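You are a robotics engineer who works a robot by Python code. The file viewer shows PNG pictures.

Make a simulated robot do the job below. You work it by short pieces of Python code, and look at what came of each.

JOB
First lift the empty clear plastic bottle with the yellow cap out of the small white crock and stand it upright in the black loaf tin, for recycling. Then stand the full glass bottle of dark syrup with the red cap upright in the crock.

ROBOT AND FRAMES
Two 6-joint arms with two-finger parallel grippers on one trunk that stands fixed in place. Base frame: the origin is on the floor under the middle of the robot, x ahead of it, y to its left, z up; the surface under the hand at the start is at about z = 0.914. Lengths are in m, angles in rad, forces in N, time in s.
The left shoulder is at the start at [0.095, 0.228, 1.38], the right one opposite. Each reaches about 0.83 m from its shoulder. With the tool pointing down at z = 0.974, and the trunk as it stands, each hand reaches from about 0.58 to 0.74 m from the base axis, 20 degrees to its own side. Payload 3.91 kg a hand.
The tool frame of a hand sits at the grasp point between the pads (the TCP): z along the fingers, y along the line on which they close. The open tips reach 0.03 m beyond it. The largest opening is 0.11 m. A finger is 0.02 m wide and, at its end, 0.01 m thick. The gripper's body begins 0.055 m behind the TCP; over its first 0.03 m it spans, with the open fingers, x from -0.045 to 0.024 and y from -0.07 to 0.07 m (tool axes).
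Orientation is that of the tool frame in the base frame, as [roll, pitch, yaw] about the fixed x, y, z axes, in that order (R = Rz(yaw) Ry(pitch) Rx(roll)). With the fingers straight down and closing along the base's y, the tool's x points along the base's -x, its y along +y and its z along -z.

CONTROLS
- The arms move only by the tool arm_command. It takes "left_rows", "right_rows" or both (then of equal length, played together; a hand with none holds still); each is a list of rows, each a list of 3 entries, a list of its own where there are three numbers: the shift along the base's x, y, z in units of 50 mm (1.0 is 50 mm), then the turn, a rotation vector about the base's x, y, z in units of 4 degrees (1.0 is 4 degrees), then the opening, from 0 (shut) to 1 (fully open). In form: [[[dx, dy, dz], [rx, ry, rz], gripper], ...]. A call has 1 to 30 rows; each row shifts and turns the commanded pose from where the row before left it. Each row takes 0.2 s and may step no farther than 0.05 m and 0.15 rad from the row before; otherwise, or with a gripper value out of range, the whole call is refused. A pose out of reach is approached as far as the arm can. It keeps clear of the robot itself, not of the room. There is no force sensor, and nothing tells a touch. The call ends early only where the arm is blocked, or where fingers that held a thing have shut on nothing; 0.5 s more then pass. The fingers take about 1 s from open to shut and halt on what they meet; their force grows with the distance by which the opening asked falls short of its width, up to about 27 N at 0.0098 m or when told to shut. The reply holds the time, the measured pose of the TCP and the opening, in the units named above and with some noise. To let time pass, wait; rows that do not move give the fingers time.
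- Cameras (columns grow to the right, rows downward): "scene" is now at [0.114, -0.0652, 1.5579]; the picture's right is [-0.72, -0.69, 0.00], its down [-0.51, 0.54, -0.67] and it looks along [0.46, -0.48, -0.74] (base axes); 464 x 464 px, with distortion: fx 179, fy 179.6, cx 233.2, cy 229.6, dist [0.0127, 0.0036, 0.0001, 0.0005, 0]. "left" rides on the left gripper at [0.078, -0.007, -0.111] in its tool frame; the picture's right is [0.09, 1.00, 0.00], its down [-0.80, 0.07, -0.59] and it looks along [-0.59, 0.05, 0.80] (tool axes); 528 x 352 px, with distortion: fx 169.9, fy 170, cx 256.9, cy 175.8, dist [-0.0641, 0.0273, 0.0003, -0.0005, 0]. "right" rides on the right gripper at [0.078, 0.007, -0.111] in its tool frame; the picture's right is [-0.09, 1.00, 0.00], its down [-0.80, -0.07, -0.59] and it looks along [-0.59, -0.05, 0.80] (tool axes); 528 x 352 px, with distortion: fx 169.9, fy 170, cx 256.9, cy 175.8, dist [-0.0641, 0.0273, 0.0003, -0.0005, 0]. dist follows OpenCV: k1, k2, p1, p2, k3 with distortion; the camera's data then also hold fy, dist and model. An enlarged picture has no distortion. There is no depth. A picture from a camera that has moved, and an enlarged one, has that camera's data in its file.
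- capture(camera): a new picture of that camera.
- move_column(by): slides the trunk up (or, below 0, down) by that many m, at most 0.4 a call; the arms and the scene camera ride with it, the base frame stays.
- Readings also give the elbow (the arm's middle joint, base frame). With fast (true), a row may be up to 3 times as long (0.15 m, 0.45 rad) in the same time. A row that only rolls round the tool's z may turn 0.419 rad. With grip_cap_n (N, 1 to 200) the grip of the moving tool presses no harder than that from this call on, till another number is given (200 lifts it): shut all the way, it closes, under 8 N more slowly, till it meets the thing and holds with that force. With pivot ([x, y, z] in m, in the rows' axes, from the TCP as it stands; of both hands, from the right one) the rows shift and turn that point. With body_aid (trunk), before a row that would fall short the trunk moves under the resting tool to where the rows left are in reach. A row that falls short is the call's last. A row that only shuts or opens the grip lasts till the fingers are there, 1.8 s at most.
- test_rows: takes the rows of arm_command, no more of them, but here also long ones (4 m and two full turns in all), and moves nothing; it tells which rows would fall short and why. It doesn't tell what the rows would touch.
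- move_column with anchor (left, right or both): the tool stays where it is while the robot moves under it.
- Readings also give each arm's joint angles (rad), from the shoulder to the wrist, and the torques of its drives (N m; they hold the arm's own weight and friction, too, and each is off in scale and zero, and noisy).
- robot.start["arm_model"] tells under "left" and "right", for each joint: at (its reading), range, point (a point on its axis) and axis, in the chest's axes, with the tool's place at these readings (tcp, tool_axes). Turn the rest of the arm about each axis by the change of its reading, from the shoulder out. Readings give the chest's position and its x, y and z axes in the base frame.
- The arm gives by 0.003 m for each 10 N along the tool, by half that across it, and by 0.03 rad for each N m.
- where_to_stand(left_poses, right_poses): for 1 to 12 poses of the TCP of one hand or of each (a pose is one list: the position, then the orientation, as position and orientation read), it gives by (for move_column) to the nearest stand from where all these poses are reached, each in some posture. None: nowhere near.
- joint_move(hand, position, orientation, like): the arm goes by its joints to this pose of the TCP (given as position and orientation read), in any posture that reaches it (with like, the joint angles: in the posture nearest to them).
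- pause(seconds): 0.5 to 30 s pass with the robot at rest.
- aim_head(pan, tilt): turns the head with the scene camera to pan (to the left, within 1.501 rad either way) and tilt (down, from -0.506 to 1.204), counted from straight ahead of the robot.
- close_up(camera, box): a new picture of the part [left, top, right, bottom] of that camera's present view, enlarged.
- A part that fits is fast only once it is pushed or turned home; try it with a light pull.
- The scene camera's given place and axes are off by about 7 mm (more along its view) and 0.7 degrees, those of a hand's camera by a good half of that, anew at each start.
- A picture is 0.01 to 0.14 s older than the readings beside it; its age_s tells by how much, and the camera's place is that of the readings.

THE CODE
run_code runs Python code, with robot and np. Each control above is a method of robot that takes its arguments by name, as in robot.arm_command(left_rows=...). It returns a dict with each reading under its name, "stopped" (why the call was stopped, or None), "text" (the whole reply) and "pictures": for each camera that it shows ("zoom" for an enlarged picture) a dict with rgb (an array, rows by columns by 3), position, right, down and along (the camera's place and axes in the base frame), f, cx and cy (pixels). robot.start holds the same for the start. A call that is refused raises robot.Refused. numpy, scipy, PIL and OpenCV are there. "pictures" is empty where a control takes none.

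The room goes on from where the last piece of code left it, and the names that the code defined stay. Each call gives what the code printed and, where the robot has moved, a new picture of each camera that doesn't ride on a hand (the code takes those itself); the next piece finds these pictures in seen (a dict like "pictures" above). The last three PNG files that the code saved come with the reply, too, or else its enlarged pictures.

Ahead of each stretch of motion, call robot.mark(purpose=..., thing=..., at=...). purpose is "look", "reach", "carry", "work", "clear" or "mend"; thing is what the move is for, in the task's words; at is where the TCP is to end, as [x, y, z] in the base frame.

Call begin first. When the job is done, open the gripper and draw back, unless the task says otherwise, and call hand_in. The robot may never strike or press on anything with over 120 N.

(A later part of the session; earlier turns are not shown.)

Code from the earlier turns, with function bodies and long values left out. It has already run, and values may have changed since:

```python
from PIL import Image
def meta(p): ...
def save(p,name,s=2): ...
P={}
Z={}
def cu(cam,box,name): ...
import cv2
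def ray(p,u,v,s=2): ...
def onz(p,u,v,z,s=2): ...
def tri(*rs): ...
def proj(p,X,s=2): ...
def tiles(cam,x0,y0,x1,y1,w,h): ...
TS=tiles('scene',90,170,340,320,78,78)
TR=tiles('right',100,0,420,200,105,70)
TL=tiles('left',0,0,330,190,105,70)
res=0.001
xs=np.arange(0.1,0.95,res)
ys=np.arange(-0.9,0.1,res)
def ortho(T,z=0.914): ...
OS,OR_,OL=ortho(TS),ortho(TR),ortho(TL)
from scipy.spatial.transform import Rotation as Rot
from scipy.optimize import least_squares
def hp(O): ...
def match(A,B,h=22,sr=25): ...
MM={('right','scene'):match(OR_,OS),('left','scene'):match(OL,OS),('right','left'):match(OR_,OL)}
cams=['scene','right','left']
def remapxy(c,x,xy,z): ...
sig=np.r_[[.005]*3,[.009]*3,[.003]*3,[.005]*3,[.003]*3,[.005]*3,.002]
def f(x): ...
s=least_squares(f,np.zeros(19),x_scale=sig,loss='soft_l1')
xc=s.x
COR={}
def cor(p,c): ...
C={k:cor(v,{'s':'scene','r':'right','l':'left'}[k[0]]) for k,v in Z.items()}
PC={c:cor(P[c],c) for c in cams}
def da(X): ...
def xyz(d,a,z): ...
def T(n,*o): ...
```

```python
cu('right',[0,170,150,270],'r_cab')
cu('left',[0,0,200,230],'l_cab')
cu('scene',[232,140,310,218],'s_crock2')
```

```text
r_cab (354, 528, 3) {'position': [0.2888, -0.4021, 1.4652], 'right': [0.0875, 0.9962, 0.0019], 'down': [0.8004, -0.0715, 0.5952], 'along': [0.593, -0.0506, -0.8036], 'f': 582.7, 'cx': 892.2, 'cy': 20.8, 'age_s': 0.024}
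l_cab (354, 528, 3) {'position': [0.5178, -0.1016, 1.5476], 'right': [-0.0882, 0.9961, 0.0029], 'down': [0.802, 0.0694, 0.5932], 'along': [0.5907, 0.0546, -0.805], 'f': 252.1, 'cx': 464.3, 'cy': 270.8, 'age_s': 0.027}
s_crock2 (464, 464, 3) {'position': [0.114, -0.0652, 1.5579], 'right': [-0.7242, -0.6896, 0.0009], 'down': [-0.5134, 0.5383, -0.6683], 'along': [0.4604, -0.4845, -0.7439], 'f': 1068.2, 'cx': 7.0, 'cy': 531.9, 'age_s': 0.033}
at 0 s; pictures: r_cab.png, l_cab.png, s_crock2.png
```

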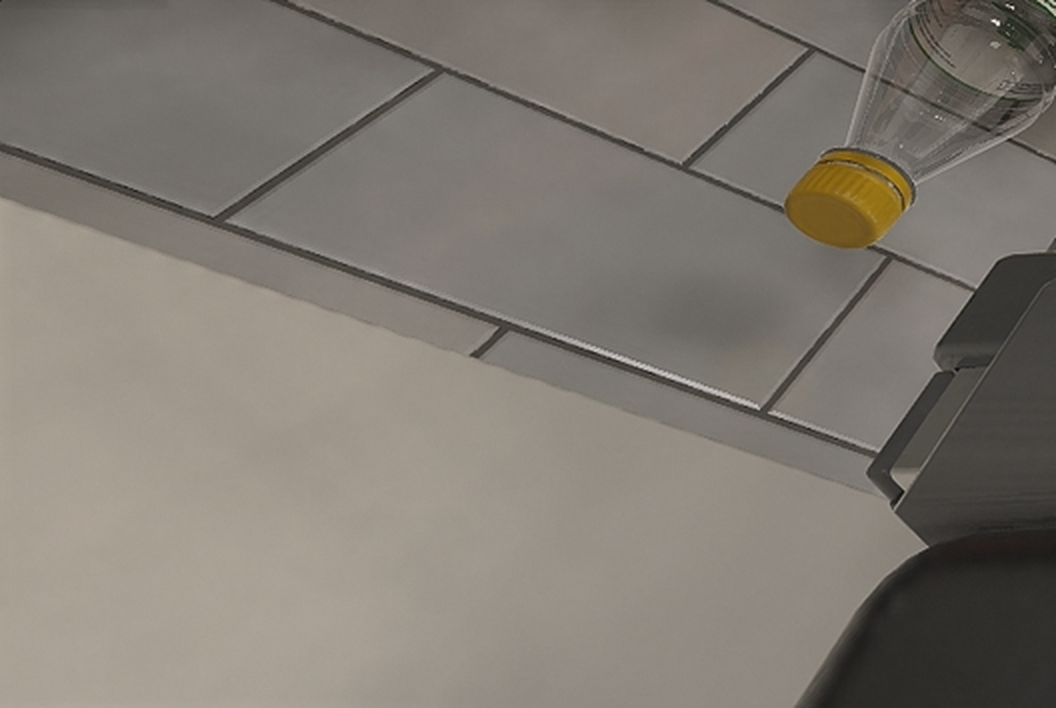

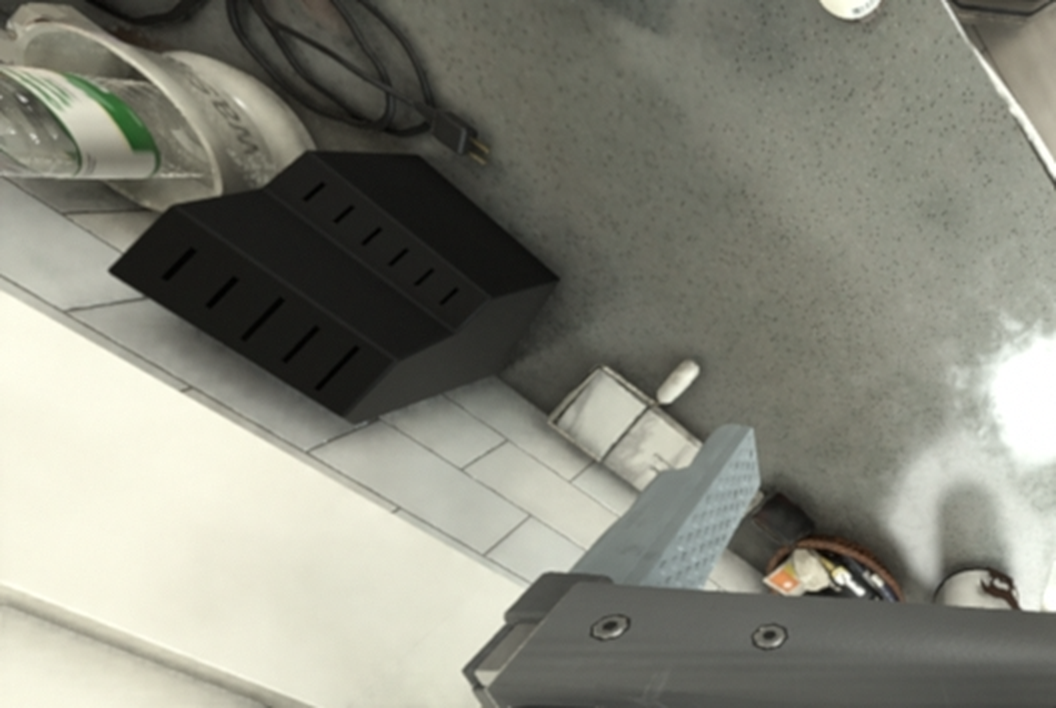

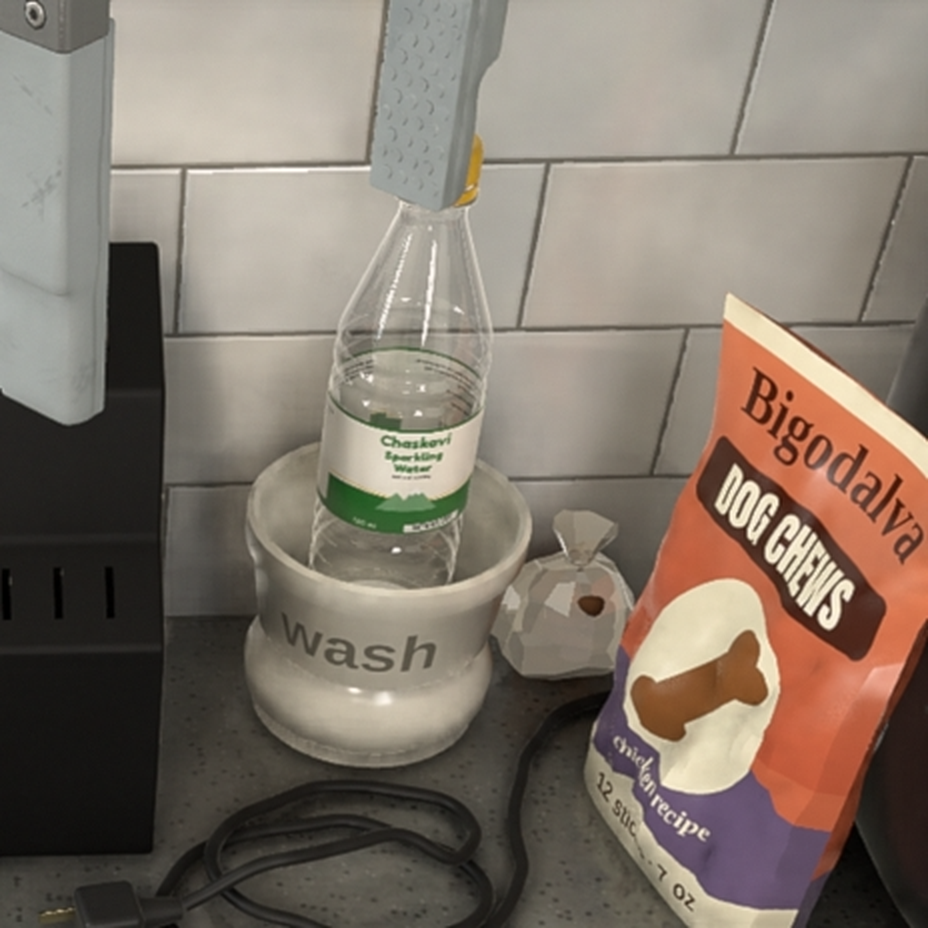

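```python
C={k:cor(v,{'s':'scene','r':'right','l':'left'}[k[0]]) for k,v in Z.items()}
def circ(obs,x0):
    def f(x):
        return np.array([np.linalg.norm(onz(p,u,v,x[2])[:2]-x[:2])-x[3] for p,L in obs for u,v in L])
    s=least_squares(f,x0);print('circle',s.x,'daz',da(s.x[:3]),'rms',s.fun.std());return s.x
rim=circ([(C['s_crock2'],[(246,515),(260,474),(300,447),(500,473),(533,527),(515,567),(460,595),(390,600),(320,586),(270,556)]),
 (C['r_crock'],[(348,300),(370,253),(440,222),(520,233),(590,283),(640,370),(615,432),(560,457),(358,350)])],[.55,-.76,1.02,.06])
# cabinet edge
E=[(C['s_wide'],[(30,348),(380,345),(600,342),(900,339)]),(C['r_cab'],[(5,199),(470,358),(870,494)]),(C['l_cab'],[(3,291),(184,390),(392,513)])]
def f(x):
    r=[]
    for p,L in E:
        for u,v in L:
            o,d=ray(p,u,v);e=np.array([np.cos(x[2]),np.sin(x[2]),0]);n=np.cross(d,e);n/=np.linalg.norm(n)
            r.append((xyz(x[0],0,x[1])-o)@n)
    return r
s=least_squares(f,[.68,1.37,np.pi/4]);print('cab',s.x,s.fun)
# vertical cylinders from silhouette points
def cyl(obs,x0):
    def f(x):
        r=[]
        for p,L in obs:
            for u,v in L:
                o,d=ray(p,u,v);n=np.array([-d[1],d[0]]);n/=np.linalg.norm(n);r.append(abs((x[:2]-o[:2])@n)-x[2])
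        return r
    s=least_squares(f,x0);print('cyl',s.x,da([*s.x[:2],0]),np.round(s.fun,4));return s.x
pb=cyl([(C['s_crock2'],[(326,410),(317,490),(484,420),(468,500)]),(C['r_crock'],[(368,365),(410,322),(512,455),(553,400)]),(C['l_cab'],[(30,66),(90,73),(90,178),(145,178)])],[.552,-.763,.033])
sb=cyl([(C['s_syr'],[(157,562),(200,657),(304,492),(330,610)]),(C['r_syr'],[(190,342),(330,438),(340,148),(490,186)])],[.386,-.181,.04])
rc=cyl([(C['s_syr'],[(113,315),(124,345),(203,295),(209,320)]),(C['r_syr'],[(680,541),(730,566),(800,388),(870,415)])],[.386,-.181,.02])
nk=cyl([(C['s_syr'],[(150,380),(158,410),(211,355),(221,392)]),(C['r_syr'],[(580,468),(630,492),(660,354),(720,377)])],[.386,-.181,.015])
circ([(C['s_syr'],[(155,541),(205,553),(255,540),(290,508)]),(C['r_syr'],[(343,385),(365,313),(420,247),(480,215),(360,447)])],[.386,-.181,1.1,.04])
T('knife top R back',(C['s_crock'],340,258),(C['l_cab'],110,271))
T('knife top L back',(C['s_crock'],79,262),(C['l_cab'],352,423))
T('knife top R front',(C['s_crock'],344,361),(C['l_cab'],172,207))
T('knife step R front',(C['s_crock'],343,541),(C['l_cab'],308,152))
T('knife step R back',(C['s_crock'],343,467),(C['l_cab'],263,187))
print('tin bottom',[onz(C['r_tin'],*k,.917) for k in[(337,539),(484,572),(610,66),(418,14)]])
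print('tin rim',[onz(C['r_tin'],*k,.984) for k in[(284,592),(521,641),(698,10)]])
def zon(p,u,v,c,r):
    o,d=ray(p,u,v);q=o[:2]-c;A=d[:2]@d[:2];B=q@d[:2];D=B*B-A*(q@q-r*r);t=(-B-np.sqrt(max(D,0)))/A;return (o+t*d)[2]
print('label top/bottom, shoulder',zon(C['s_crock2'],405,433,pb[:2],pb[2]),zon(C['s_crock2'],392,534,pb[:2],pb[2]),zon(C['s_crock2'],493,335,pb[:2],pb[2]),zon(C['s_crock2'],338,325,pb[:2],pb[2]))
print('syr cap bottom',zon(C['s_syr'],170,368,rc[:2],rc[2]),'base',zon(C['s_syr'],285,696,sb[:2],sb[2]),'neck base',zon(C['s_syr'],224,400,sb[:2],0))
```

```text
circle [ 0.5436 -0.7493  1.0239  0.0622] daz [ 0.9142 -0.1454  1.0239] rms 0.0011043221589423671
cab [0.6711 1.3807 0.7866] [-0.0005  0.0004  0.0002  0.0006 -0.0004 -0.0004 -0.0004 -0.0004  0.0009
 -0.    ]
cyl [ 0.5488 -0.7567  0.0325] [ 0.9231 -0.147   0.    ] [-0.0005 -0.0006  0.0008  0.0001 -0.0013 -0.0005  0.0003 -0.0004  0.0004
  0.0006  0.0005  0.0006]
cyl [ 0.387  -0.1798  0.0364] [0.4007 0.1465 0.    ] [-0.0003 -0.0002  0.0001 -0.0007 -0.      0.0005  0.0006  0.    ]
cyl [ 0.387  -0.1806  0.0161] [0.4013 0.1459 0.    ] [-0.0001  0.      0.0001 -0.0003  0.0002 -0.0001  0.0002 -0.0001]
cyl [ 0.3866 -0.1806  0.0129] [0.4011 0.1456 0.    ] [-0.0009  0.0003 -0.0002 -0.0005  0.0005  0.0001  0.0004  0.0003]
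circle [ 0.3866 -0.1798  1.0857  0.0362] daz [0.4005 0.1462 1.0857] rms 0.0006847013055700602
knife top R back [ 0.6305 -0.6895  1.1366] daz [ 0.9334 -0.0417  1.1366] [0.0004 0.0004]
knife top L back [ 0.742  -0.5925  1.1298] daz [0.9436 0.1057 1.1298] [0.0018 0.0018]
knife top R front [ 0.5894 -0.6483  1.1079] daz [ 0.8752 -0.0417  1.1079] [0.0003 0.0003]
knife step R front [ 0.5519 -0.61    1.0266] daz [ 0.8216 -0.041   1.0266] [0.0004 0.0004]
knife step R back [ 0.5774 -0.6375  1.05  ] daz [ 0.8591 -0.0425  1.05  ] [0.0003 0.0003]
tin bottom [array([ 0.3885, -0.4609,  0.917 ]), array([ 0.4125, -0.3808,  0.917 ]), array([ 0.2139, -0.317 ,  0.917 ]), array([ 0.1913, -0.3978,  0.917 ])]
tin rim [array([ 0.3979, -0.4837,  0.984 ]), array([ 0.4321, -0.3659,  0.984 ]), array([ 0.2107, -0.2956,  0.984 ])]
label top/bottom, shoulder 1.077474576495527 1.0297092772680485 1.111843516028358 1.1091301013355999
syr cap bottom 1.1907487334218838 base 0.9203409587681413 neck base 1.139792106363818
at 0 s; pictures: none, as the robot has not moved
```

```python
AM=robot.start['arm_model']['right']
at=np.array(AM['at']);rng=np.array(AM['range']);pts0=np.array(AM['point']);ax0=np.array(AM['axis'])
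CP=np.array(robot.start['chest position']);CA=np.array(robot.start['chest axes']).T
J=[0,1,3,4,5,6]
def rod(a,t):
    K=np.array([[0,-a[2],a[1]],[a[2],0,-a[0]],[-a[1],a[0],0]]);return np.eye(3)+np.sin(t)*K+(1-np.cos(t))*K@K
def fk(q,dz=0):
    R=CA.copy();t=CP+[0,0,dz];Ps=[];As=[]
    for i in range(7):
        Ps.append(R@pts0[i]+t);As.append(R@ax0[i])
        if i==2: continue
        Q=rod(ax0[i]/np.linalg.norm(ax0[i]),q[i]-at[i]);t=t+R@(pts0[i]-Q@pts0[i]);R=R@Q
    return R@np.array(AM['tcp'])+t,R@np.array(AM['tool_axes']).T,np.array(Ps),np.array(As)
print(fk(at)[:3])
def ik(p,R,q0,dz=0,n=60,clip=True):
    q=np.array(q0,float)
    for k in range(n):
        t,Rt,Ps,As=fk(q,dz);e=np.r_[p-t,0.3*Rot.from_matrix(R@Rt.T).as_rotvec()]
        if np.linalg.norm(e)<1e-5:break
        Jm=np.array([np.r_[np.cross(As[i],t-Ps[i]),0.3*As[i]] for i in J]).T
        dq=Jm.T@np.linalg.solve(Jm@Jm.T+1e-5*np.eye(6),e);dq*=min(1,0.4/np.abs(dq).max())
        q[J]+=dq
        if clip:q=np.clip(q,rng[:,0],rng[:,1])
    return q,np.linalg.norm(e)
def Rs(yaw,pitch,up=True):
    y,p=np.radians(yaw),np.radians(pitch)
    z=np.array([np.cos(y)*np.cos(p),np.sin(y)*np.cos(p),-np.sin(p)]);x=np.array([np.cos(y)*np.sin(p),np.sin(y)*np.sin(p),np.cos(p)])*(1 if up else -1)
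    return np.c_[x,np.cross(z,x),z]
rs=np.random.default_rng(0)
def allik(p,R,dz=0):
    S=[]
    for k in range(25):
        q,e=ik(np.array(p),R,rs.uniform(rng[:,0],rng[:,1]),dz)
        if e<1e-3 and not any(np.abs(q-s).max()<.05 for s in S):S.append(q)
    return S
for dz in [0,-0.1,0.08]:
  for nm,p,yaw,pit in [('crock',[.549,-.757,1.09],-45,10),('crockhi',[.544,-.749,1.2],-45,10),('tin',[.33,-.398,1.06],-45,10),('syr',[.387,-.18,1.065],0,10)]:
    for q in allik(p,Rs(yaw,pit),dz): print(dz,nm,np.round(q,2),'elbow',np.round(fk(q,dz)[2][3],3),np.round(da(fk(q,dz)[2][3]),3))
```

```text
(array([ 0.3616, -0.4058,  1.3562]), array([[-1.    , -0.0007,  0.0035],
       [-0.0008,  1.    , -0.0011],
       [-0.0035, -0.0011, -1.    ]]), array([[ 0.08  , -0.1648,  1.3541],
       [ 0.0815, -0.2348,  1.3541],
       [ 0.0772, -0.3109,  1.4264],
       [ 0.0868, -0.4879,  1.5966],
       [ 0.1798, -0.4704,  1.5894],
       [ 0.361 , -0.4056,  1.5462],
       [ 0.3612, -0.4057,  1.4912]]))
0 crock [ 0.17  0.96  0.    1.13 -0.41 -0.47 -1.72] elbow [ 0.148 -0.52   1.161] [ 0.472 -0.263  1.161]
0 crock [0.17 0.96 0.   1.13 2.73 0.47 1.43] elbow [ 0.148 -0.52   1.161] [ 0.472 -0.263  1.161]
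0 crockhi [ 0.12  1.19  0.    1.39 -0.05 -0.68 -1.87] elbow [ 0.127 -0.558  1.227] [ 0.485 -0.305  1.227]
0 tin [-0.54  0.04  0.    2.33 -1.   -0.8  -2.1 ] elbow [-0.087 -0.238  1.044] [ 0.106 -0.23   1.044]
0 tin [-0.54  0.04  0.    2.33  2.14  0.8   1.04] elbow [-0.087 -0.238  1.044] [ 0.106 -0.23   1.044]
-0.1 crock [ 0.15  1.15  0.    1.33 -0.07 -0.64 -1.89] elbow [ 0.135 -0.554  1.118] [ 0.487 -0.296  1.118]
-0.1 crockhi [ 0.16  1.39  0.    1.46  0.21 -0.78 -1.95] elbow [ 0.126 -0.578  1.197] [ 0.498 -0.32   1.197]
-0.1 crockhi [-0.94  2.34  0.    1.4  -0.   -0.64 -0.39] elbow [ 0.218 -0.507  1.419] [ 0.512 -0.204  1.419]
0.08 crock [ 0.25  0.82  0.    0.85 -0.95 -0.33 -1.28] elbow [ 0.175 -0.488  1.21 ] [ 0.469 -0.221  1.21 ]
0.08 crock [0.25 0.82 0.   0.85 2.19 0.33 1.86] elbow [ 0.175 -0.488  1.21 ] [ 0.469 -0.221  1.21 ]
0.08 crockhi [ 0.13  1.02  0.    1.25 -0.3  -0.56 -1.77] elbow [ 0.134 -0.532  1.256] [ 0.471 -0.281  1.256]
0.08 crockhi [0.13 1.02 0.   1.25 2.85 0.56 1.37] elbow [ 0.134 -0.532  1.256] [ 0.471 -0.281  1.256]
0.08 tin [-0.55  0.01  0.    2.06  1.85  0.67  1.41] elbow [-0.089 -0.229  1.125] [ 0.099 -0.225  1.125]
0.08 tin [-0.55  0.01  0.    2.06 -1.29 -0.67 -1.73] elbow [-0.089 -0.229  1.125] [ 0.099 -0.225  1.125]
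0.08 syr [-0.6  -0.38  0.    2.06  1.08 -0.33  1.74] elbow [-0.073 -0.094  1.149] [ 0.015 -0.119  1.149]
0.08 syr [-0.6  -0.38  0.    2.06 -2.07  0.33 -1.4 ] elbow [-0.073 -0.094  1.149] [ 0.015 -0.119  1.149]
at 0 s; pictures: none, as the robot has not moved
```

```python
import time
t0=time.time()
# closed form-ish: wrist position by 3 joints, then wrist
def ikall(p,R,dz=0):
    w=np.array(p)-0.19*R[:,2];out=[];A=[]
    for s in [(0.1,0.8,1.5),(-0.5,0.,2.2),(-0.5,2.3,1.8),(1.,2.,1.5)]:
        q=np.array([s[0],s[1],0,s[2],0,0,0.])
        for k in range(25):
            _,_,Ps,As=fk(q,dz);e=w-Ps[5]
            if np.linalg.norm(e)<3e-4:break
            Jm=np.array([np.cross(As[i],Ps[5]-Ps[i]) for i in(0,1,3)]).T
            dq=Jm.T@np.linalg.solve(Jm@Jm.T+1e-5*np.eye(3),e);dq*=min(1,0.5/np.abs(dq).max());q[[0,1,3]]+=dq
        if np.linalg.norm(e)>1e-3 or (q<rng[:,0]-.03).any() or (q>rng[:,1]+.03).any() or any(np.abs(q-a).max()<.05 for a in A):continue
        A.append(q.copy())
        _,R0,Ps,As=fk(q,dz);B=np.c_[np.cross(As[5],As[4]),As[5],As[4]]
        a,b,c=Rot.from_matrix(B.T@R@R0.T@B).as_euler('ZYZ')
        sg=np.sign(As[6]@As[4])
        for v in[(a,b,c),(a+np.pi,-b,c+np.pi)]:
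            v=(np.array(v)*[1,1,sg]+np.pi)%(2*np.pi)-np.pi;qq=q.copy();qq[4:]=v
            qq,e=ik(np.array(p),R,qq,dz,n=8)
            if e<1e-3:out.append(qq)
    return out
def marg(q): return np.minimum(q-rng[:,0],rng[:,1]-q)[J].min()
for dz in[0,0.08,-0.1,-0.2]:
  for pit in[0,20,35]:
    for yaw in[-20,0,20,40,60,80]:
        for q in ikall([.387,-.18,1.07],Rs(yaw,pit),dz): 
            if q[4]>0: print(dz,pit,yaw,np.round(q,2),'elbow',np.round(fk(q,dz)[2][3],3),round(marg(q),2))
print(time.time()-t0)
```

```text
0 0 20 [-0.52 -0.08  0.    2.25  1.24 -0.55  1.9 ] elbow [-0.077 -0.196  1.041] 0.27
0 0 40 [-0.41  0.23  0.    2.17  1.56 -0.69  1.87] elbow [-0.047 -0.308  1.034] 0.34
0 0 60 [-0.27  0.4   0.    2.03  1.85 -0.94  1.78] elbow [ 0.004 -0.37   1.039] 0.48
0 0 80 [-0.1   0.45  0.    1.86  1.98 -1.3   1.75] elbow [ 0.066 -0.388  1.039] 0.65
0 20 20 [-0.43 -0.1   0.    2.44  0.55 -0.94  2.55] elbow [-0.048 -0.196  1.029] 0.08
0 20 40 [-0.33  0.27  0.    2.35  0.96 -0.96  2.51] elbow [-0.019 -0.326  1.03 ] 0.16
0 20 60 [-0.2   0.47  0.    2.21  1.38 -1.06  2.27] elbow [ 0.027 -0.393  1.046] 0.3
0 20 80 [-0.05  0.52  0.    2.04  1.65 -1.34  2.06] elbow [ 0.083 -0.409  1.05 ] 0.48
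0 35 40 [-0.19  0.25  0.    2.44  0.73 -1.34  2.74] elbow [ 0.029 -0.322  1.018] 0.07
0 35 60 [-0.1   0.45  0.    2.31  1.12 -1.35  2.54] elbow [ 0.065 -0.388  1.039] 0.2
0 35 80 [ 0.03  0.5   0.    2.15  1.4  -1.52  2.27] elbow [ 0.11  -0.403  1.048] 0.36
0.08 0 0 [-0.59 -0.34  0.    1.96  1.91 -0.33  0.96] elbow [-0.075 -0.108  1.144] 0.06
0.08 0 20 [-0.51 -0.07  0.    1.97  1.72 -0.51  1.36] elbow [-0.075 -0.202  1.119] 0.33
0.08 0 40 [-0.41  0.16  0.    1.9   1.81 -0.75  1.47] elbow [-0.046 -0.285  1.11 ] 0.56
0.08 0 60 [-0.26  0.3   0.    1.77  1.91 -1.05  1.5 ] elbow [ 0.004 -0.337  1.107] 0.7
0.08 0 80 [-0.09  0.36  0.    1.61  1.94 -1.41  1.51] elbow [ 0.066 -0.357  1.106] 0.6
0.08 20 20 [-0.49 -0.1   0.    2.18  0.75 -0.7   2.28] elbow [-0.067 -0.193  1.117] 0.3
0.08 20 40 [-0.39  0.18  0.    2.11  1.11 -0.85  2.14] elbow [-0.039 -0.292  1.108] 0.4
0.08 20 60 [-0.25  0.34  0.    1.99  1.42 -1.08  1.96] elbow [ 0.008 -0.35   1.11 ] 0.53
0.08 20 80 [-0.09  0.4   0.    1.83  1.58 -1.39  1.8 ] elbow [ 0.067 -0.37   1.111] 0.62
0.08 35 20 [-0.4  -0.13  0.    2.29  0.39 -1.06  2.56] elbow [-0.037 -0.185  1.106] 0.23
0.08 35 40 [-0.31  0.15  0.    2.22  0.76 -1.15  2.44] elbow [-0.012 -0.284  1.099] 0.29
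0.08 35 60 [-0.19  0.32  0.    2.11  1.08 -1.28  2.23] elbow [ 0.03  -0.343  1.104] 0.4
0.08 35 80 [-0.06  0.38  0.    1.96  1.29 -1.51  2.  ] elbow [ 0.08  -0.363  1.108] 0.5
-0.1 0 40 [-0.31  0.39  0.    2.46  1.18 -0.65  2.53] elbow [-0.011 -0.366  0.942] 0.05
-0.1 0 60 [-0.19  0.61  0.    2.3   1.77 -0.76  2.18] elbow [ 0.035 -0.435  0.97 ] 0.22
-0.1 0 80 [-0.03  0.64  0.    2.1   2.06 -1.11  2.02] elbow [ 0.091 -0.443  0.972] 0.41
-0.1 20 60 [-0.05  0.73  0.    2.42  1.39 -0.99  2.71] elbow [ 0.082 -0.469  0.993] 0.09
-0.1 20 80 [ 0.08  0.73  0.    2.23  1.77 -1.23  2.36] elbow [ 0.126 -0.469  0.997] 0.29
-0.1 35 60 [ 0.12  0.71  0.    2.48  1.26 -1.36  2.95] elbow [ 0.14  -0.461  0.993] 0.03
-0.1 35 80 [ 0.21  0.71  0.    2.3   1.58 -1.47  2.6 ] elbow [ 0.169 -0.461  1.001] 0.21
-0.2 0 60 [-0.02  0.94  0.    2.48  1.67 -0.53  2.67] elbow [ 0.093 -0.518  0.947] 0.04
-0.2 0 80 [ 0.12  0.89  0.    2.26  2.18 -0.89  2.25] elbow [ 0.135 -0.505  0.937] 0.25
-0.2 20 80 [ 0.29  0.99  0.    2.32  1.94 -1.08  2.61] elbow [ 0.177 -0.523  0.978] 0.19
-0.2 35 80 [ 0.47  0.93  0.    2.35  1.8  -1.4   2.86] elbow [ 0.229 -0.505  0.984] 0.14
0.9420747756958008
at 0 s; pictures: none, as the robot has not moved
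```

```python
cu('right',[0,0,170,160],'r_fry')
cu('scene',[290,100,464,274],'s_fry')
cu('scene',[300,230,464,394],'s_right')
```

```text
r_fry (354, 528, 3) {'position': [0.2888, -0.4021, 1.4652], 'right': [0.0875, 0.9962, 0.0019], 'down': [0.8004, -0.0715, 0.5952], 'along': [0.593, -0.0506, -0.8036], 'f': 361.6, 'cx': 631.5, 'cy': 388.0, 'age_s': 0.024}
s_fry (464, 464, 3) {'position': [0.114, -0.0652, 1.5579], 'right': [-0.7242, -0.6896, 0.0009], 'down': [-0.5134, 0.5383, -0.6683], 'along': [0.4604, -0.4845, -0.7439], 'f': 482.6, 'cx': -145.4, 'cy': 344.9, 'age_s': 0.033}
s_right (464, 464, 3) {'position': [0.114, -0.0652, 1.5579], 'right': [-0.7242, -0.6896, 0.0009], 'down': [-0.5134, 0.5383, -0.6683], 'along': [0.4604, -0.4845, -0.7439], 'f': 516.3, 'cx': -185.7, 'cy': -1.2, 'age_s': 0.033}
at 0 s; pictures: r_fry.png, s_fry.png, s_right.png
```

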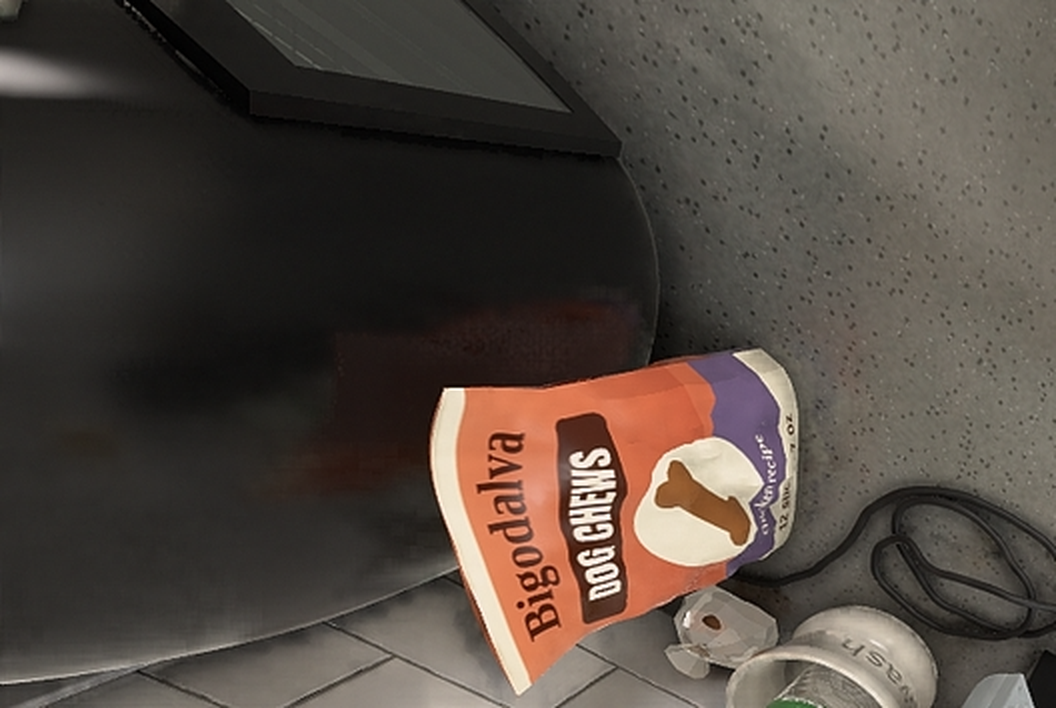

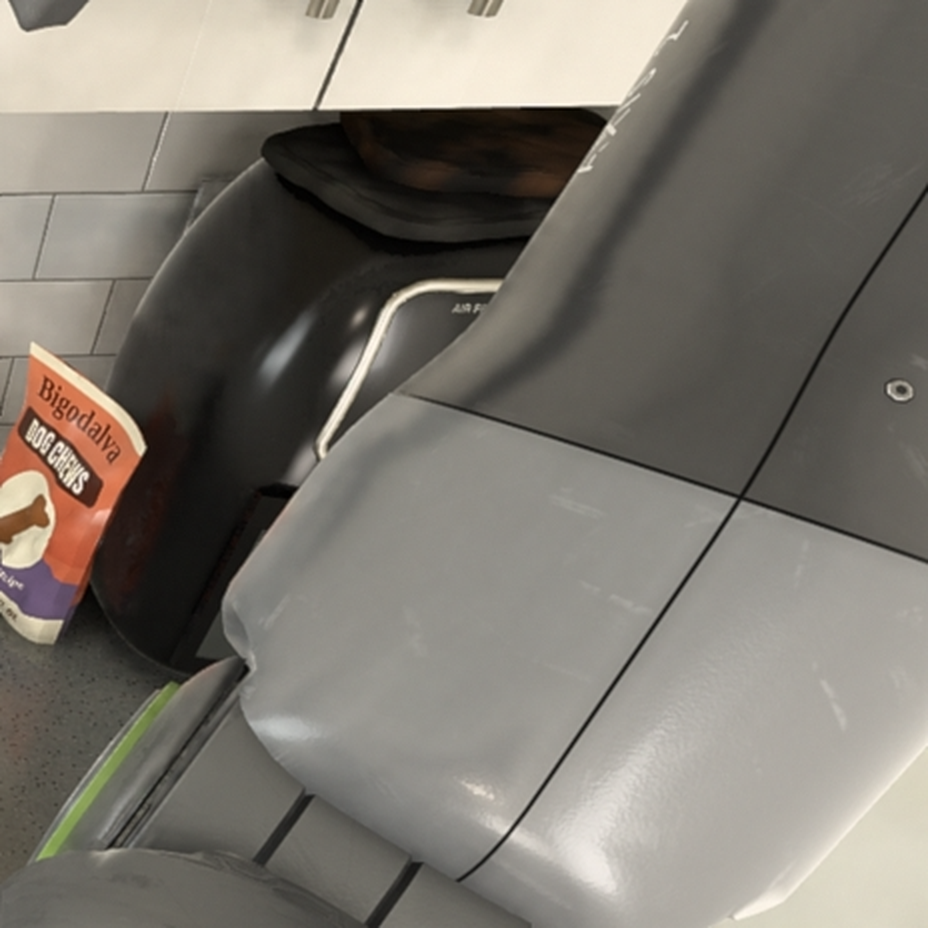

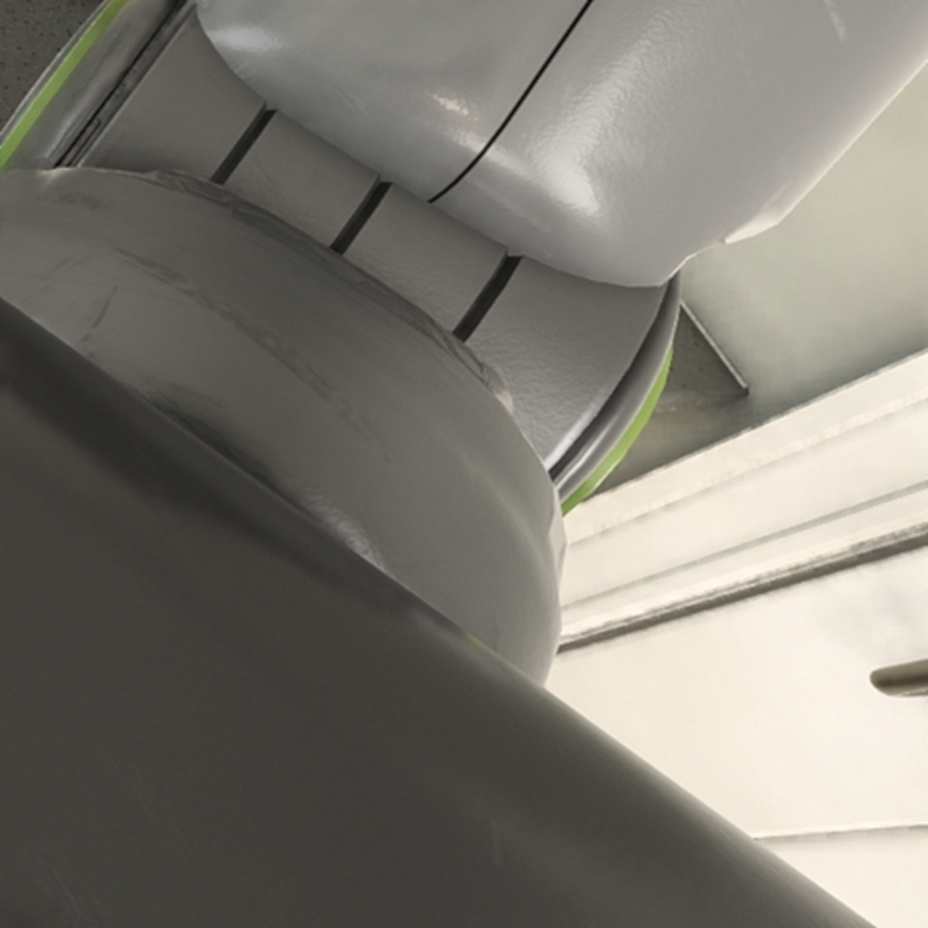

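```python
C={k:cor(v,{'s':'scene','r':'right','l':'left'}[k[0]]) for k,v in Z.items()}
T('fry drawer top',(C['s_fry'],255,487),(C['r_fry'],250,110))
T('fry drawer bot',(C['s_fry'],170,667),(C['r_fry'],622,155))
print('fry base',da(onz(C['r_fry'],660,280,.93)),'side wall',da(onz(C['s_right'],748,392,.914)),da(onz(C['s_right'],682,302,.914)))
# obstacles in (d,a,z): boxes
OB={'cab':([.668,-1,1.372],[1,1,2.2]),'wall':([.992,-1,0],[1.2,1,2]),'counter':([.35,-1,0],[1,1,.914]),
 'knife':([.86,-.043,.9],[.99,.107,1.137]),'knife2':([.818,-.043,.9],[.87,.107,1.05]),'pouch':([.73,-.34,.9],[.9,-.255,1.135]),
 'fryer':([.68,-.72,.9],[1,-.35,1.36]),'fryhandle':([.56,-.6,.9],[.7,-.45,1.13]),'side':([-.3,-1,0],[1,-.72,2.2]),
 'cabh':([.63,-.42,1.42],[.67,-.28,1.7]),'cabh2':([.63,.33,1.42],[.67,.5,1.7]),'lefthand':([.38,.25,1.40],[.56,.43,1.7])}
def dbox(Pd,b):
    lo,hi=np.array(b[0]),np.array(b[1]);q=np.maximum(lo-Pd,Pd-hi);return np.linalg.norm(np.maximum(q,0),axis=1)+np.minimum(q.max(1),0)
def dcyl(Pw,c,r,z0,z1):
    q=np.c_[np.linalg.norm(Pw[:,:2]-np.array(c),axis=1)-r,np.maximum(z0-Pw[:,2],Pw[:,2]-z1)];return np.linalg.norm(np.maximum(q,0),axis=1)+np.minimum(q.max(1),0)
def spheres(q,dz=0,gap=.11):
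    t,R,Ps,As=fk(q,dz);S={}
    seg=lambda a,b,r0,r1,n:[(*(a+(b-a)*s),r0+(r1-r0)*s) for s in np.linspace(0,1,n)]
    S['upper']=seg(Ps[1],Ps[3],.065,.06,7);S['fore']=seg(Ps[3],Ps[4],.06,.055,3)+seg(Ps[4],Ps[5],.055,.042,8)
    L=lambda *v:t+R@np.array(v)
    S['wrist']=seg(Ps[5],L(0,0,-.11),.045,.036,4)
    S['body']=[(*L(x,y,z),.008) for x in(-.037,-.01,.016) for y in np.linspace(-.064,.064,7) for z in(-.063,-.085,-.105)]
    S['cam']=[(*L(.08,.007,-.12),.03),(*L(.055,.007,-.135),.02)]
    S['fing']=sum([seg(L(0,s*(gap/2+.006),.02),L(0,s*(gap/2+.008),-.055),.011,.012,5) for s in(-1,1)],[])
    return {k:np.array(v) for k,v in S.items()}
def clear(Q,cyls={},dz=0,gap=.11,th=.05):
    best={}
    for i,q in enumerate(Q):
        for k,S in spheres(q,dz,gap).items():
            Pd=da(S[:,:3].T).T
            for n,b in OB.items():
                c=(dbox(Pd,b)-S[:,3]).min()
                if c<best.get(n,(9,))[0]:best[n]=(round(c,3),k,i)
            for n,b in cyls.items():
                c=(dcyl(S[:,:3],*b)-S[:,3]).min()
                if c<best.get(n,(9,))[0]:best[n]=(round(c,3),k,i)
    return {k:(float(v[0]),v[1],v[2]) for k,v in best.items() if v[0]<th}
Rd=lambda y,p:Rs(y,p,False)
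for nm,p,yp in [('pcap',[.552,-.7626,1.167],[(-40,0),(-40,15)]),('pcap hi',[.552,-.7626,1.28],[(-40,0),(-40,15)]),('tin',[.345,-.403,1.13],[(-20,10),(0,10),(20,10),(40,10)]),('tinhi',[.345,-.403,1.23],[(-20,10),(0,10),(20,10),(40,10)]),
   ('syr',[.387,-.18,1.165],[(40,3),(60,3),(75,3)]),('syrhi',[.41,-.2,1.28],[(40,3),(60,3)]),('crockhi',[.544,-.749,1.29],[(-40,3)]),('crock',[.544,-.749,1.2],[(-40,3)])]:
    for y,pt in yp:
        for q in ikall(p,Rd(y,pt)):
            if q[5]<0:print(nm,y,pt,np.round(q,2),'elb',np.round(da(fk(q)[2][3]),2),clear([q]))
```

```text
fry drawer top [ 0.224  -0.7402  1.1376] daz [ 0.6817 -0.365   1.1376] [0.0004 0.0004]
fry drawer bot [ 0.2218 -0.7503  0.9461] daz [ 0.6874 -0.3737  0.9461] [0. 0.]
fry base [ 0.7432 -0.3511  0.93  ] side wall [ 0.3572 -0.6589  0.914 ] [ 0.4159 -0.6597  0.914 ]
pcap -40 0 [ 0.14  1.07  0.    1.2  -0.63 -0.41  1.7 ] elb [ 0.48 -0.29  1.19] {'wall': (0.026, 'fing', 0), 'knife': (0.042, 'fing', 0), 'pouch': (0.029, 'body', 0)}
pcap -40 15 [ 0.15  1.16  0.    1.25  0.15 -0.52  1.04] elb [ 0.49 -0.3   1.22] {'wall': (0.027, 'fing', 0), 'knife': (0.039, 'fing', 0), 'pouch': (0.041, 'body', 0)}
pcap hi -40 0 [ 0.13  1.3   0.    1.36 -0.17 -0.53  1.44] elb [ 0.49 -0.32  1.27] {'cab': (0.047, 'body', 0), 'wall': (0.026, 'fing', 0)}
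pcap hi -40 15 [ 0.19  1.38  0.    1.35  0.43 -0.66  0.95] elb [ 0.5  -0.32  1.29] {'cab': (-0.002, 'wrist', 0), 'wall': (0.027, 'fing', 0)}
pcap hi -40 15 [-1.04  2.35  0.    1.28 -0.22 -0.47  2.99] elb [ 0.52 -0.2   1.51] {'cab': (-0.061, 'fore', 0), 'wall': (0.027, 'fing', 0), 'cabh': (0.039, 'fore', 0)}
tin 0 10 [-0.81  1.14  0.    2.4  -0.95 -0.57  1.87] elb [ 0.32 -0.44  1.26] {}
tin 20 10 [-0.94  1.47  0.    2.23 -1.74 -0.56  2.79] elb [ 0.39 -0.42  1.36] {}
tin 40 10 [-0.89  1.56  0.    2.03 -2.46 -0.68 -2.78] elb [ 0.42 -0.4   1.37] {}
syr 40 3 [-0.3   0.4   0.    2.47  1.11 -0.7  -0.54] elb [ 0.26 -0.27  1.04] {}
syr 60 3 [-0.18  0.62  0.    2.31  1.7  -0.79 -0.89] elb [ 0.34 -0.28  1.07] {}
syr 75 3 [-0.06  0.65  0.    2.16  1.96 -1.03 -1.06] elb [ 0.37 -0.26  1.08] {}
syrhi 60 3 [ 0.04  1.07  0.    2.4   1.81 -0.51 -0.52] elb [ 0.46 -0.31  1.19] {}
crockhi -40 3 [ 0.07  1.38  0.    1.45 -0.03 -0.6   1.41] elb [ 0.49 -0.33  1.29] {'cab': (0.027, 'wrist', 0), 'wall': (0.041, 'fing', 0)}
crock -40 3 [ 0.07  1.18  0.    1.36 -0.32 -0.52  1.5 ] elb [ 0.48 -0.31  1.22] {'wall': (0.041, 'fing', 0)}
at 0 s; pictures: none, as the robot has not moved
```

```python
OB['side']=([-.3,-1,0],[1,-.655,2.2]);OB['fryhandle']=([.58,-.55,.9],[.7,-.44,1.15]);OB['fryer']=([.665,-.66,.9],[1,-.335,1.36])
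DZ=0.08
def sing(q,dz=0):
    _,_,Ps,As=fk(q,dz);return np.linalg.det(np.array([np.cross(As[i],Ps[5]-Ps[i]) for i in(0,1,3)]))*100
for nm,p,yp in [('pre',xyz(.8,-.15,1.17),[(-42,0),(-42,5)]),('pcap',[.552,-.7626,1.167],[(-42,0),(-42,5)]),('pcap hi',[.552,-.7626,1.28],[(-42,0),(-42,5)]),
   ('mid',xyz(.72,-.1,1.25),[(-42,5),(-20,5),(0,5)]),('mid2',xyz(.62,-.03,1.25),[(-42,5),(-20,5),(0,5)]),
   ('tin',[.35,-.405,1.13],[(-20,5),(0,5),(20,5),(40,5)]),('tinhi',[.35,-.405,1.21],[(-20,5),(0,5),(20,5),(40,5)]),('tinhi2',[.35,-.405,1.25],[(-20,0),(0,0),(20,0),(40,0)]),
   ('presyr',[.35,-.245,1.165],[(40,3),(60,3),(75,3)]),('syr',[.387,-.18,1.165],[(20,3),(40,3),(60,3),(75,3)]),('syrhi',[.45,-.2,1.28],[(20,3),(40,3),(60,3)]),('crockhi',[.544,-.749,1.29],[(-40,3)]),('crock',[.544,-.749,1.2],[(-40,3)])]:
    for y,pt in yp:
        for q in ikall(p,Rd(y,pt),DZ):
            if q[5]<0:print(nm,y,pt,np.round(q,2),'elb',np.round(da(fk(q,DZ)[2][3]),2),'sing',round(sing(q),2),clear([q],dz=DZ))
print(sing(at))
```

```text
pre -42 0 [-0.23  0.97  0.    1.61 -0.83 -0.73  1.86] elb [ 0.39 -0.34  1.24] sing -2.92 {'pouch': (0.034, 'body', 0)}
pre -42 5 [-0.24  1.01  0.    1.65 -0.64 -0.74  1.75] elb [ 0.4  -0.35  1.25] sing -2.73 {'pouch': (0.037, 'body', 0)}
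pcap -42 0 [ 0.19  0.91  0.    0.99 -1.12 -0.37  2.06] elb [ 0.47 -0.25  1.23] sing -3.44 {'wall': (0.028, 'fing', 0), 'knife': (0.039, 'body', 0), 'pouch': (0.032, 'body', 0)}
pcap -42 5 [ 0.18  0.94  0.    1.04 -0.76 -0.36  1.74] elb [ 0.47 -0.26  1.24] sing -3.42 {'wall': (0.028, 'fing', 0), 'knife': (0.041, 'body', 0), 'pouch': (0.036, 'body', 0)}
pcap hi -42 0 [ 0.14  1.13  0.    1.27 -0.46 -0.49  1.57] elb [ 0.48 -0.29  1.29] sing -2.92 {'cab': (0.044, 'fore', 0), 'wall': (0.028, 'fing', 0)}
pcap hi -42 5 [ 0.14  1.16  0.    1.29 -0.22 -0.52  1.38] elb [ 0.49 -0.3   1.3 ] sing -2.8 {'cab': (0.03, 'fore', 0), 'wall': (0.028, 'fing', 0)}
mid -42 5 [-0.31  1.14  0.    2.11 -0.44 -1.14  1.6 ] elb [ 0.41 -0.37  1.29] sing -1.38 {}
mid -20 5 [-0.61  1.48  0.    2.01 -0.76 -0.78  2.23] elb [ 0.42 -0.4   1.41] sing -0.91 {}
mid2 -42 5 [-0.2   0.61  0.    2.39 -0.62 -1.26  1.04] elb [ 0.33 -0.29  1.15] sing -1.18 {}
mid2 -20 5 [-0.45  1.05  0.    2.36 -0.53 -0.91  1.49] elb [ 0.37 -0.39  1.28] sing -0.95 {}
mid2 0 5 [-0.68  1.43  0.    2.22 -1.02 -0.65  2.26] elb [ 0.41 -0.41  1.41] sing -0.72 {}
tin -20 5 [-0.63  0.41  0.    2.22 -1.02 -0.45  1.42] elb [ 0.17 -0.34  1.17] sing -1.75 {}
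tin 0 5 [-0.69  0.7   0.    2.13 -1.6  -0.23  2.23] elb [ 0.23 -0.4   1.23] sing -1.88 {}
tinhi -20 5 [-0.62  0.63  0.    2.46 -0.72 -0.73  1.26] elb [ 0.23 -0.38  1.2 ] sing -0.98 {}
tinhi 0 5 [-0.77  1.04  0.    2.35 -1.11 -0.51  1.96] elb [ 0.31 -0.43  1.32] sing -0.97 {}
tinhi 20 5 [-0.85  1.33  0.    2.18 -1.94 -0.51  2.93] elb [ 0.37 -0.43  1.4 ] sing -0.94 {}
tinhi 40 5 [-0.78  1.41  0.    1.98 -2.66 -0.68 -2.61] elb [ 0.39 -0.42  1.41] sing -1.1 {}
tinhi2 0 0 [-0.82  1.19  0.    2.41 -1.21 -0.69  2.13] elb [ 0.34 -0.44  1.36] sing -0.72 {}
tinhi2 20 0 [-0.98  1.56  0.    2.23 -1.77 -0.82  2.85] elb [ 0.41 -0.41  1.46] sing -0.5 {}
tinhi2 40 0 [-0.94  1.65  0.    2.02 -2.29 -0.91 -2.9 ] elb [ 0.43 -0.39  1.48] sing -0.51 {}
presyr 40 3 [-0.54  0.6   0.    2.23  1.93 -0.48 -1.39] elb [ 0.24 -0.36  1.18] sing -1.63 {}
presyr 60 3 [-0.4   0.73  0.    2.08  2.19 -0.81 -1.53] elb [ 0.31 -0.35  1.19] sing -2.0 {}
presyr 75 3 [-0.27  0.74  0.    1.95  2.22 -1.12 -1.52] elb [ 0.34 -0.32  1.18] sing -2.39 {}
syr 20 3 [-0.51 -0.08  0.    2.33  1.02 -0.61 -1.01] elb [ 0.09 -0.19  1.12] sing -1.35 {}
syr 40 3 [-0.39  0.26  0.    2.25  1.4  -0.7  -1.06] elb [ 0.2  -0.25  1.12] sing -1.67 {}
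syr 60 3 [-0.25  0.44  0.    2.11  1.77 -0.92 -1.23] elb [ 0.28 -0.26  1.12] sing -2.11 {}
syr 75 3 [-0.13  0.49  0.    1.98  1.92 -1.17 -1.3 ] elb [ 0.32 -0.24  1.13] sing -2.54 {}
syrhi 20 3 [-0.1   0.2   0.    2.51  0.47 -0.88 -0.12] elb [ 0.26 -0.17  1.09] sing -0.93 {}
syrhi 40 3 [-0.06  0.57  0.    2.38  1.07 -0.68 -0.29] elb [ 0.36 -0.24  1.14] sing -1.22 {}
syrhi 60 3 [ 0.03  0.71  0.    2.18  1.76 -0.79 -0.8 ] elb [ 0.41 -0.25  1.17] sing -1.71 {}
crockhi -40 3 [ 0.07  1.2   0.    1.37 -0.28 -0.53  1.49] elb [ 0.48 -0.31  1.31] sing -2.61 {'cab': (0.025, 'fore', 0), 'wall': (0.041, 'fing', 0)}
crock -40 3 [ 0.1   1.01  0.    1.2  -0.66 -0.41  1.7 ] elb [ 0.46 -0.28  1.25] sing -3.31 {'wall': (0.041, 'fing', 0)}
1.0427831087832007
at 0 s; pictures: none, as the robot has not moved
```

```python
CY={'syrup':([.387,-.18],.037,.9,1.14),'syrneck':([.387,-.18],.017,.9,1.216),'plastic':([.55,-.759],.034,.9,1.13),'crock':([.5436,-.7493],.063,.9,1.024)}
for d,a,z,y,pt in[(.8,-.15,1.17,-43,5),(.76,-.15,1.17,-43,5),(.72,-.15,1.17,-43,5),(.68,-.13,1.17,-43,5),(.66,-.1,1.15,-43,5)]:
    for q in ikall(xyz(d,a,z),Rd(y,pt)):
        if q[5]<0 and sing(q)<0:
            Q=[at+(q-at)*s for s in np.linspace(0,1,21)]
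            print(d,np.round(q,2),clear(Q,CY,th=.08))
            Tp=np.array([da(fk(k)[0]) for k in Q]);e=(Tp[-1]-Tp[0]);e/=np.linalg.norm(e)
            print(np.round(Tp[::2].T,2),'dev',np.linalg.norm(np.cross(Tp-Tp[0],e),axis=1).max())
```

```text
0.8 [-0.3   1.28  0.    1.81 -0.4  -0.91  1.78] {'cab': (-0.038, 'body', 7), 'knife': (0.057, 'fing', 18), 'pouch': (0.038, 'body', 20), 'cabh': (0.037, 'fore', 11)}
[[ 0.54  0.6   0.65  0.69  0.73  0.76  0.79  0.8   0.81  0.81  0.8 ]
 [-0.03 -0.04 -0.06 -0.07 -0.08 -0.1  -0.11 -0.12 -0.13 -0.14 -0.15]
 [ 1.36  1.33  1.31  1.29  1.27  1.25  1.24  1.22  1.21  1.19  1.17]] dev 0.05111984426650616
0.76 [-0.42  1.33  0.    1.96 -0.43 -1.03  1.87] {'cab': (-0.026, 'body', 7), 'knife': (0.073, 'fing', 16), 'pouch': (0.044, 'fing', 20), 'cabh': (0.046, 'fore', 11)}
[[ 0.54  0.59  0.64  0.68  0.71  0.74  0.76  0.77  0.78  0.77  0.76]
 [-0.03 -0.05 -0.06 -0.08 -0.09 -0.1  -0.12 -0.13 -0.14 -0.14 -0.15]
 [ 1.36  1.33  1.3   1.28  1.26  1.24  1.22  1.21  1.19  1.18  1.17]] dev 0.04165537861491837
0.72 [-0.53  1.37  0.    2.09 -0.47 -1.15  1.94] {'cab': (-0.016, 'body', 5), 'pouch': (0.045, 'fing', 20), 'cabh': (0.054, 'fore', 10)}
[[ 0.54  0.59  0.63  0.66  0.69  0.72  0.73  0.74  0.74  0.74  0.72]
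 [-0.03 -0.05 -0.07 -0.09 -0.1  -0.11 -0.12 -0.13 -0.14 -0.15 -0.15]
 [ 1.36  1.32  1.29  1.26  1.24  1.22  1.2   1.19  1.18  1.17  1.17]] dev 0.03732369141729517
0.68 [-0.52  1.27  0.    2.23 -0.5  -1.25  1.79] {'cab': (-0.009, 'body', 5), 'pouch': (0.066, 'fing', 19), 'cabh': (0.059, 'fore', 9)}
[[ 0.54  0.58  0.62  0.65  0.67  0.69  0.71  0.71  0.71  0.7   0.68]
 [-0.03 -0.05 -0.07 -0.09 -0.1  -0.11 -0.11 -0.12 -0.12 -0.12 -0.13]
 [ 1.36  1.32  1.28  1.25  1.23  1.2   1.19  1.17  1.17  1.17  1.17]] dev 0.03539752749968388
0.66 [-0.4   0.98  0.    2.25 -0.58 -1.21  1.51] {'cab': (-0.005, 'body', 5), 'cabh': (0.057, 'fore', 8)}
[[ 0.54  0.58  0.62  0.65  0.67  0.69  0.7   0.7   0.69  0.68  0.66]
 [-0.03 -0.05 -0.06 -0.07 -0.08 -0.08 -0.08 -0.08 -0.09 -0.09 -0.1 ]
 [ 1.36  1.32  1.28  1.24  1.21  1.18  1.16  1.15  1.14  1.14  1.15]] dev 0.0433649404408027
at 0 s; pictures: none, as the robot has not moved
```

```python
t0=time.time();R_=[]
OB['tin']=([.3,-.16,.9],[.63,.05,.99])
for d in(.58,.62,.66):
 for a in(-.1,-.05,0):
  for z in(1.1,1.14,1.18):
   for y in(-45,-30):
    for pt in(5,20):
        q,e=ik(xyz(d,a,z),Rd(y,pt),[-.4,.8,0,2.25,-.58,-1.1,1.4])
        if e>1e-3 or sing(q)>-0.8 or marg(q)<.08:continue
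        Q=[at+(q-at)*s for s in np.linspace(0.1,1,10)]
        c=clear(Q,CY,th=.12);R_.append((min(v[0] for v in c.values()),d,a,z,y,pt,np.round(q,2),c))
R_.sort(key=lambda r:-r[0])
for r in R_[:14]:print(r)
print(time.time()-t0,clear([at],CY,th=.12))
```

```text
(0.011, 0.62, -0.1, 1.14, -45, 20, array([-0.41,  1.07,  0.  ,  2.42, -0.25, -1.44,  1.45]), {'cab': (0.011, 'body', 1), 'pouch': (0.113, 'fing', 6), 'fryer': (0.116, 'fore', 4), 'cabh': (0.064, 'fore', 3), 'tin': (0.086, 'cam', 9)})
(0.01, 0.58, -0.1, 1.1, -45, 20, array([-0.48,  0.75,  0.  ,  2.43, -0.45, -1.33,  1.27]), {'cab': (0.01, 'body', 1), 'fryer': (0.113, 'fore', 3), 'cabh': (0.063, 'fore', 2), 'tin': (0.046, 'cam', 9)})
(0.01, 0.58, -0.05, 1.1, -30, 20, array([-0.46,  0.76,  0.  ,  2.42, -0.35, -1.1 ,  1.14]), {'cab': (0.01, 'body', 1), 'fryer': (0.113, 'fore', 3), 'cabh': (0.063, 'fore', 2), 'tin': (0.046, 'cam', 9)})
(0.01, 0.62, -0.05, 1.14, -30, 20, array([-0.38,  1.06,  0.  ,  2.4 , -0.19, -1.19,  1.33]), {'cab': (0.01, 'body', 1), 'fryer': (0.115, 'fore', 4), 'cabh': (0.064, 'fore', 3), 'tin': (0.086, 'cam', 9)})
(0.009, 0.58, -0.1, 1.1, -30, 20, array([-0.67,  1.03,  0.  ,  2.4 , -0.44, -1.04,  1.52]), {'cab': (0.009, 'body', 1), 'fryer': (0.116, 'fore', 4), 'cabh': (0.064, 'fore', 3), 'tin': (0.046, 'cam', 9)})
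(0.008, 0.58, 0, 1.1, -30, 20, array([-0.29,  0.5 ,  0.  ,  2.4 , -0.35, -1.15,  0.84]), {'cab': (0.008, 'body', 1), 'counter': (0.097, 'fore', 9), 'fryer': (0.109, 'fore', 3), 'cabh': (0.059, 'fore', 2), 'tin': (0.046, 'cam', 9), 'syrup': (0.083, 'body', 9), 'syrneck': (0.103, 'body', 9)})
(0.008, 0.62, -0.05, 1.14, -45, 20, array([-0.2 ,  0.76,  0.  ,  2.4 , -0.32, -1.5 ,  1.1 ]), {'cab': (0.008, 'body', 1), 'fryer': (0.113, 'fore', 4), 'cabh': (0.062, 'fore', 3), 'tin': (0.086, 'cam', 9)})
(0.008, 0.62, 0, 1.14, -30, 20, array([-0.18,  0.75,  0.  ,  2.38, -0.19, -1.28,  0.98]), {'cab': (0.008, 'body', 1), 'fryer': (0.112, 'fore', 4), 'fryhandle': (0.119, 'upper', 6), 'cabh': (0.061, 'fore', 3), 'tin': (0.086, 'cam', 9), 'syrup': (0.108, 'body', 9)})
(0.007, 0.58, -0.05, 1.1, -45, 20, array([-0.31,  0.49,  0.  ,  2.41, -0.51, -1.34,  0.98]), {'cab': (0.007, 'body', 1), 'counter': (0.101, 'fore', 9), 'fryer': (0.11, 'fore', 3), 'cabh': (0.059, 'fore', 2), 'tin': (0.046, 'cam', 9), 'syrup': (0.107, 'body', 9)})
(0.007, 0.62, 0, 1.18, -45, 20, array([ 0.05,  0.59,  0.  ,  2.43, -0.36, -1.67,  0.84]), {'cab': (0.007, 'body', 2), 'counter': (0.09, 'upper', 9), 'fryer': (0.109, 'fore', 3), 'cabh': (0.062, 'fore', 2), 'tin': (0.036, 'upper', 9), 'syrup': (0.093, 'cam', 9), 'syrneck': (0.093, 'wrist', 9)})
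(0.006, 0.62, -0.1, 1.18, -45, 5, array([-0.43,  0.99,  0.  ,  2.43, -0.56, -1.39,  1.45]), {'cab': (0.006, 'body', 1), 'pouch': (0.118, 'fing', 7), 'fryer': (0.116, 'fore', 4), 'cabh': (0.064, 'fore', 3), 'tin': (0.091, 'cam', 9)})
(0.005, 0.58, -0.1, 1.14, -30, 5, array([-0.69,  0.97,  0.  ,  2.4 , -0.79, -1.01,  1.65]), {'cab': (0.005, 'body', 1), 'pouch': (0.116, 'fing', 5), 'fryer': (0.116, 'fore', 4), 'cabh': (0.065, 'fore', 3), 'tin': (0.051, 'cam', 9)})
(0.005, 0.58, -0.05, 1.14, -30, 5, array([-0.49,  0.7 ,  0.  ,  2.42, -0.67, -0.97,  1.27]), {'cab': (0.005, 'body', 1), 'fryer': (0.112, 'fore', 3), 'cabh': (0.062, 'fore', 2), 'tin': (0.051, 'cam', 9)})
(0.005, 0.62, -0.1, 1.1, -45, 20, array([-0.42,  0.88,  0.  ,  2.33, -0.37, -1.31,  1.35]), {'cab': (0.005, 'body', 1), 'pouch': (0.116, 'fing', 7), 'fryer': (0.111, 'fore', 4), 'cabh': (0.06, 'fore', 3), 'tin': (0.046, 'cam', 9)})
2.4288296699523926 {'cab': (0.046, 'body', 0)}
at 0 s; pictures: none, as the robot has not moved
```

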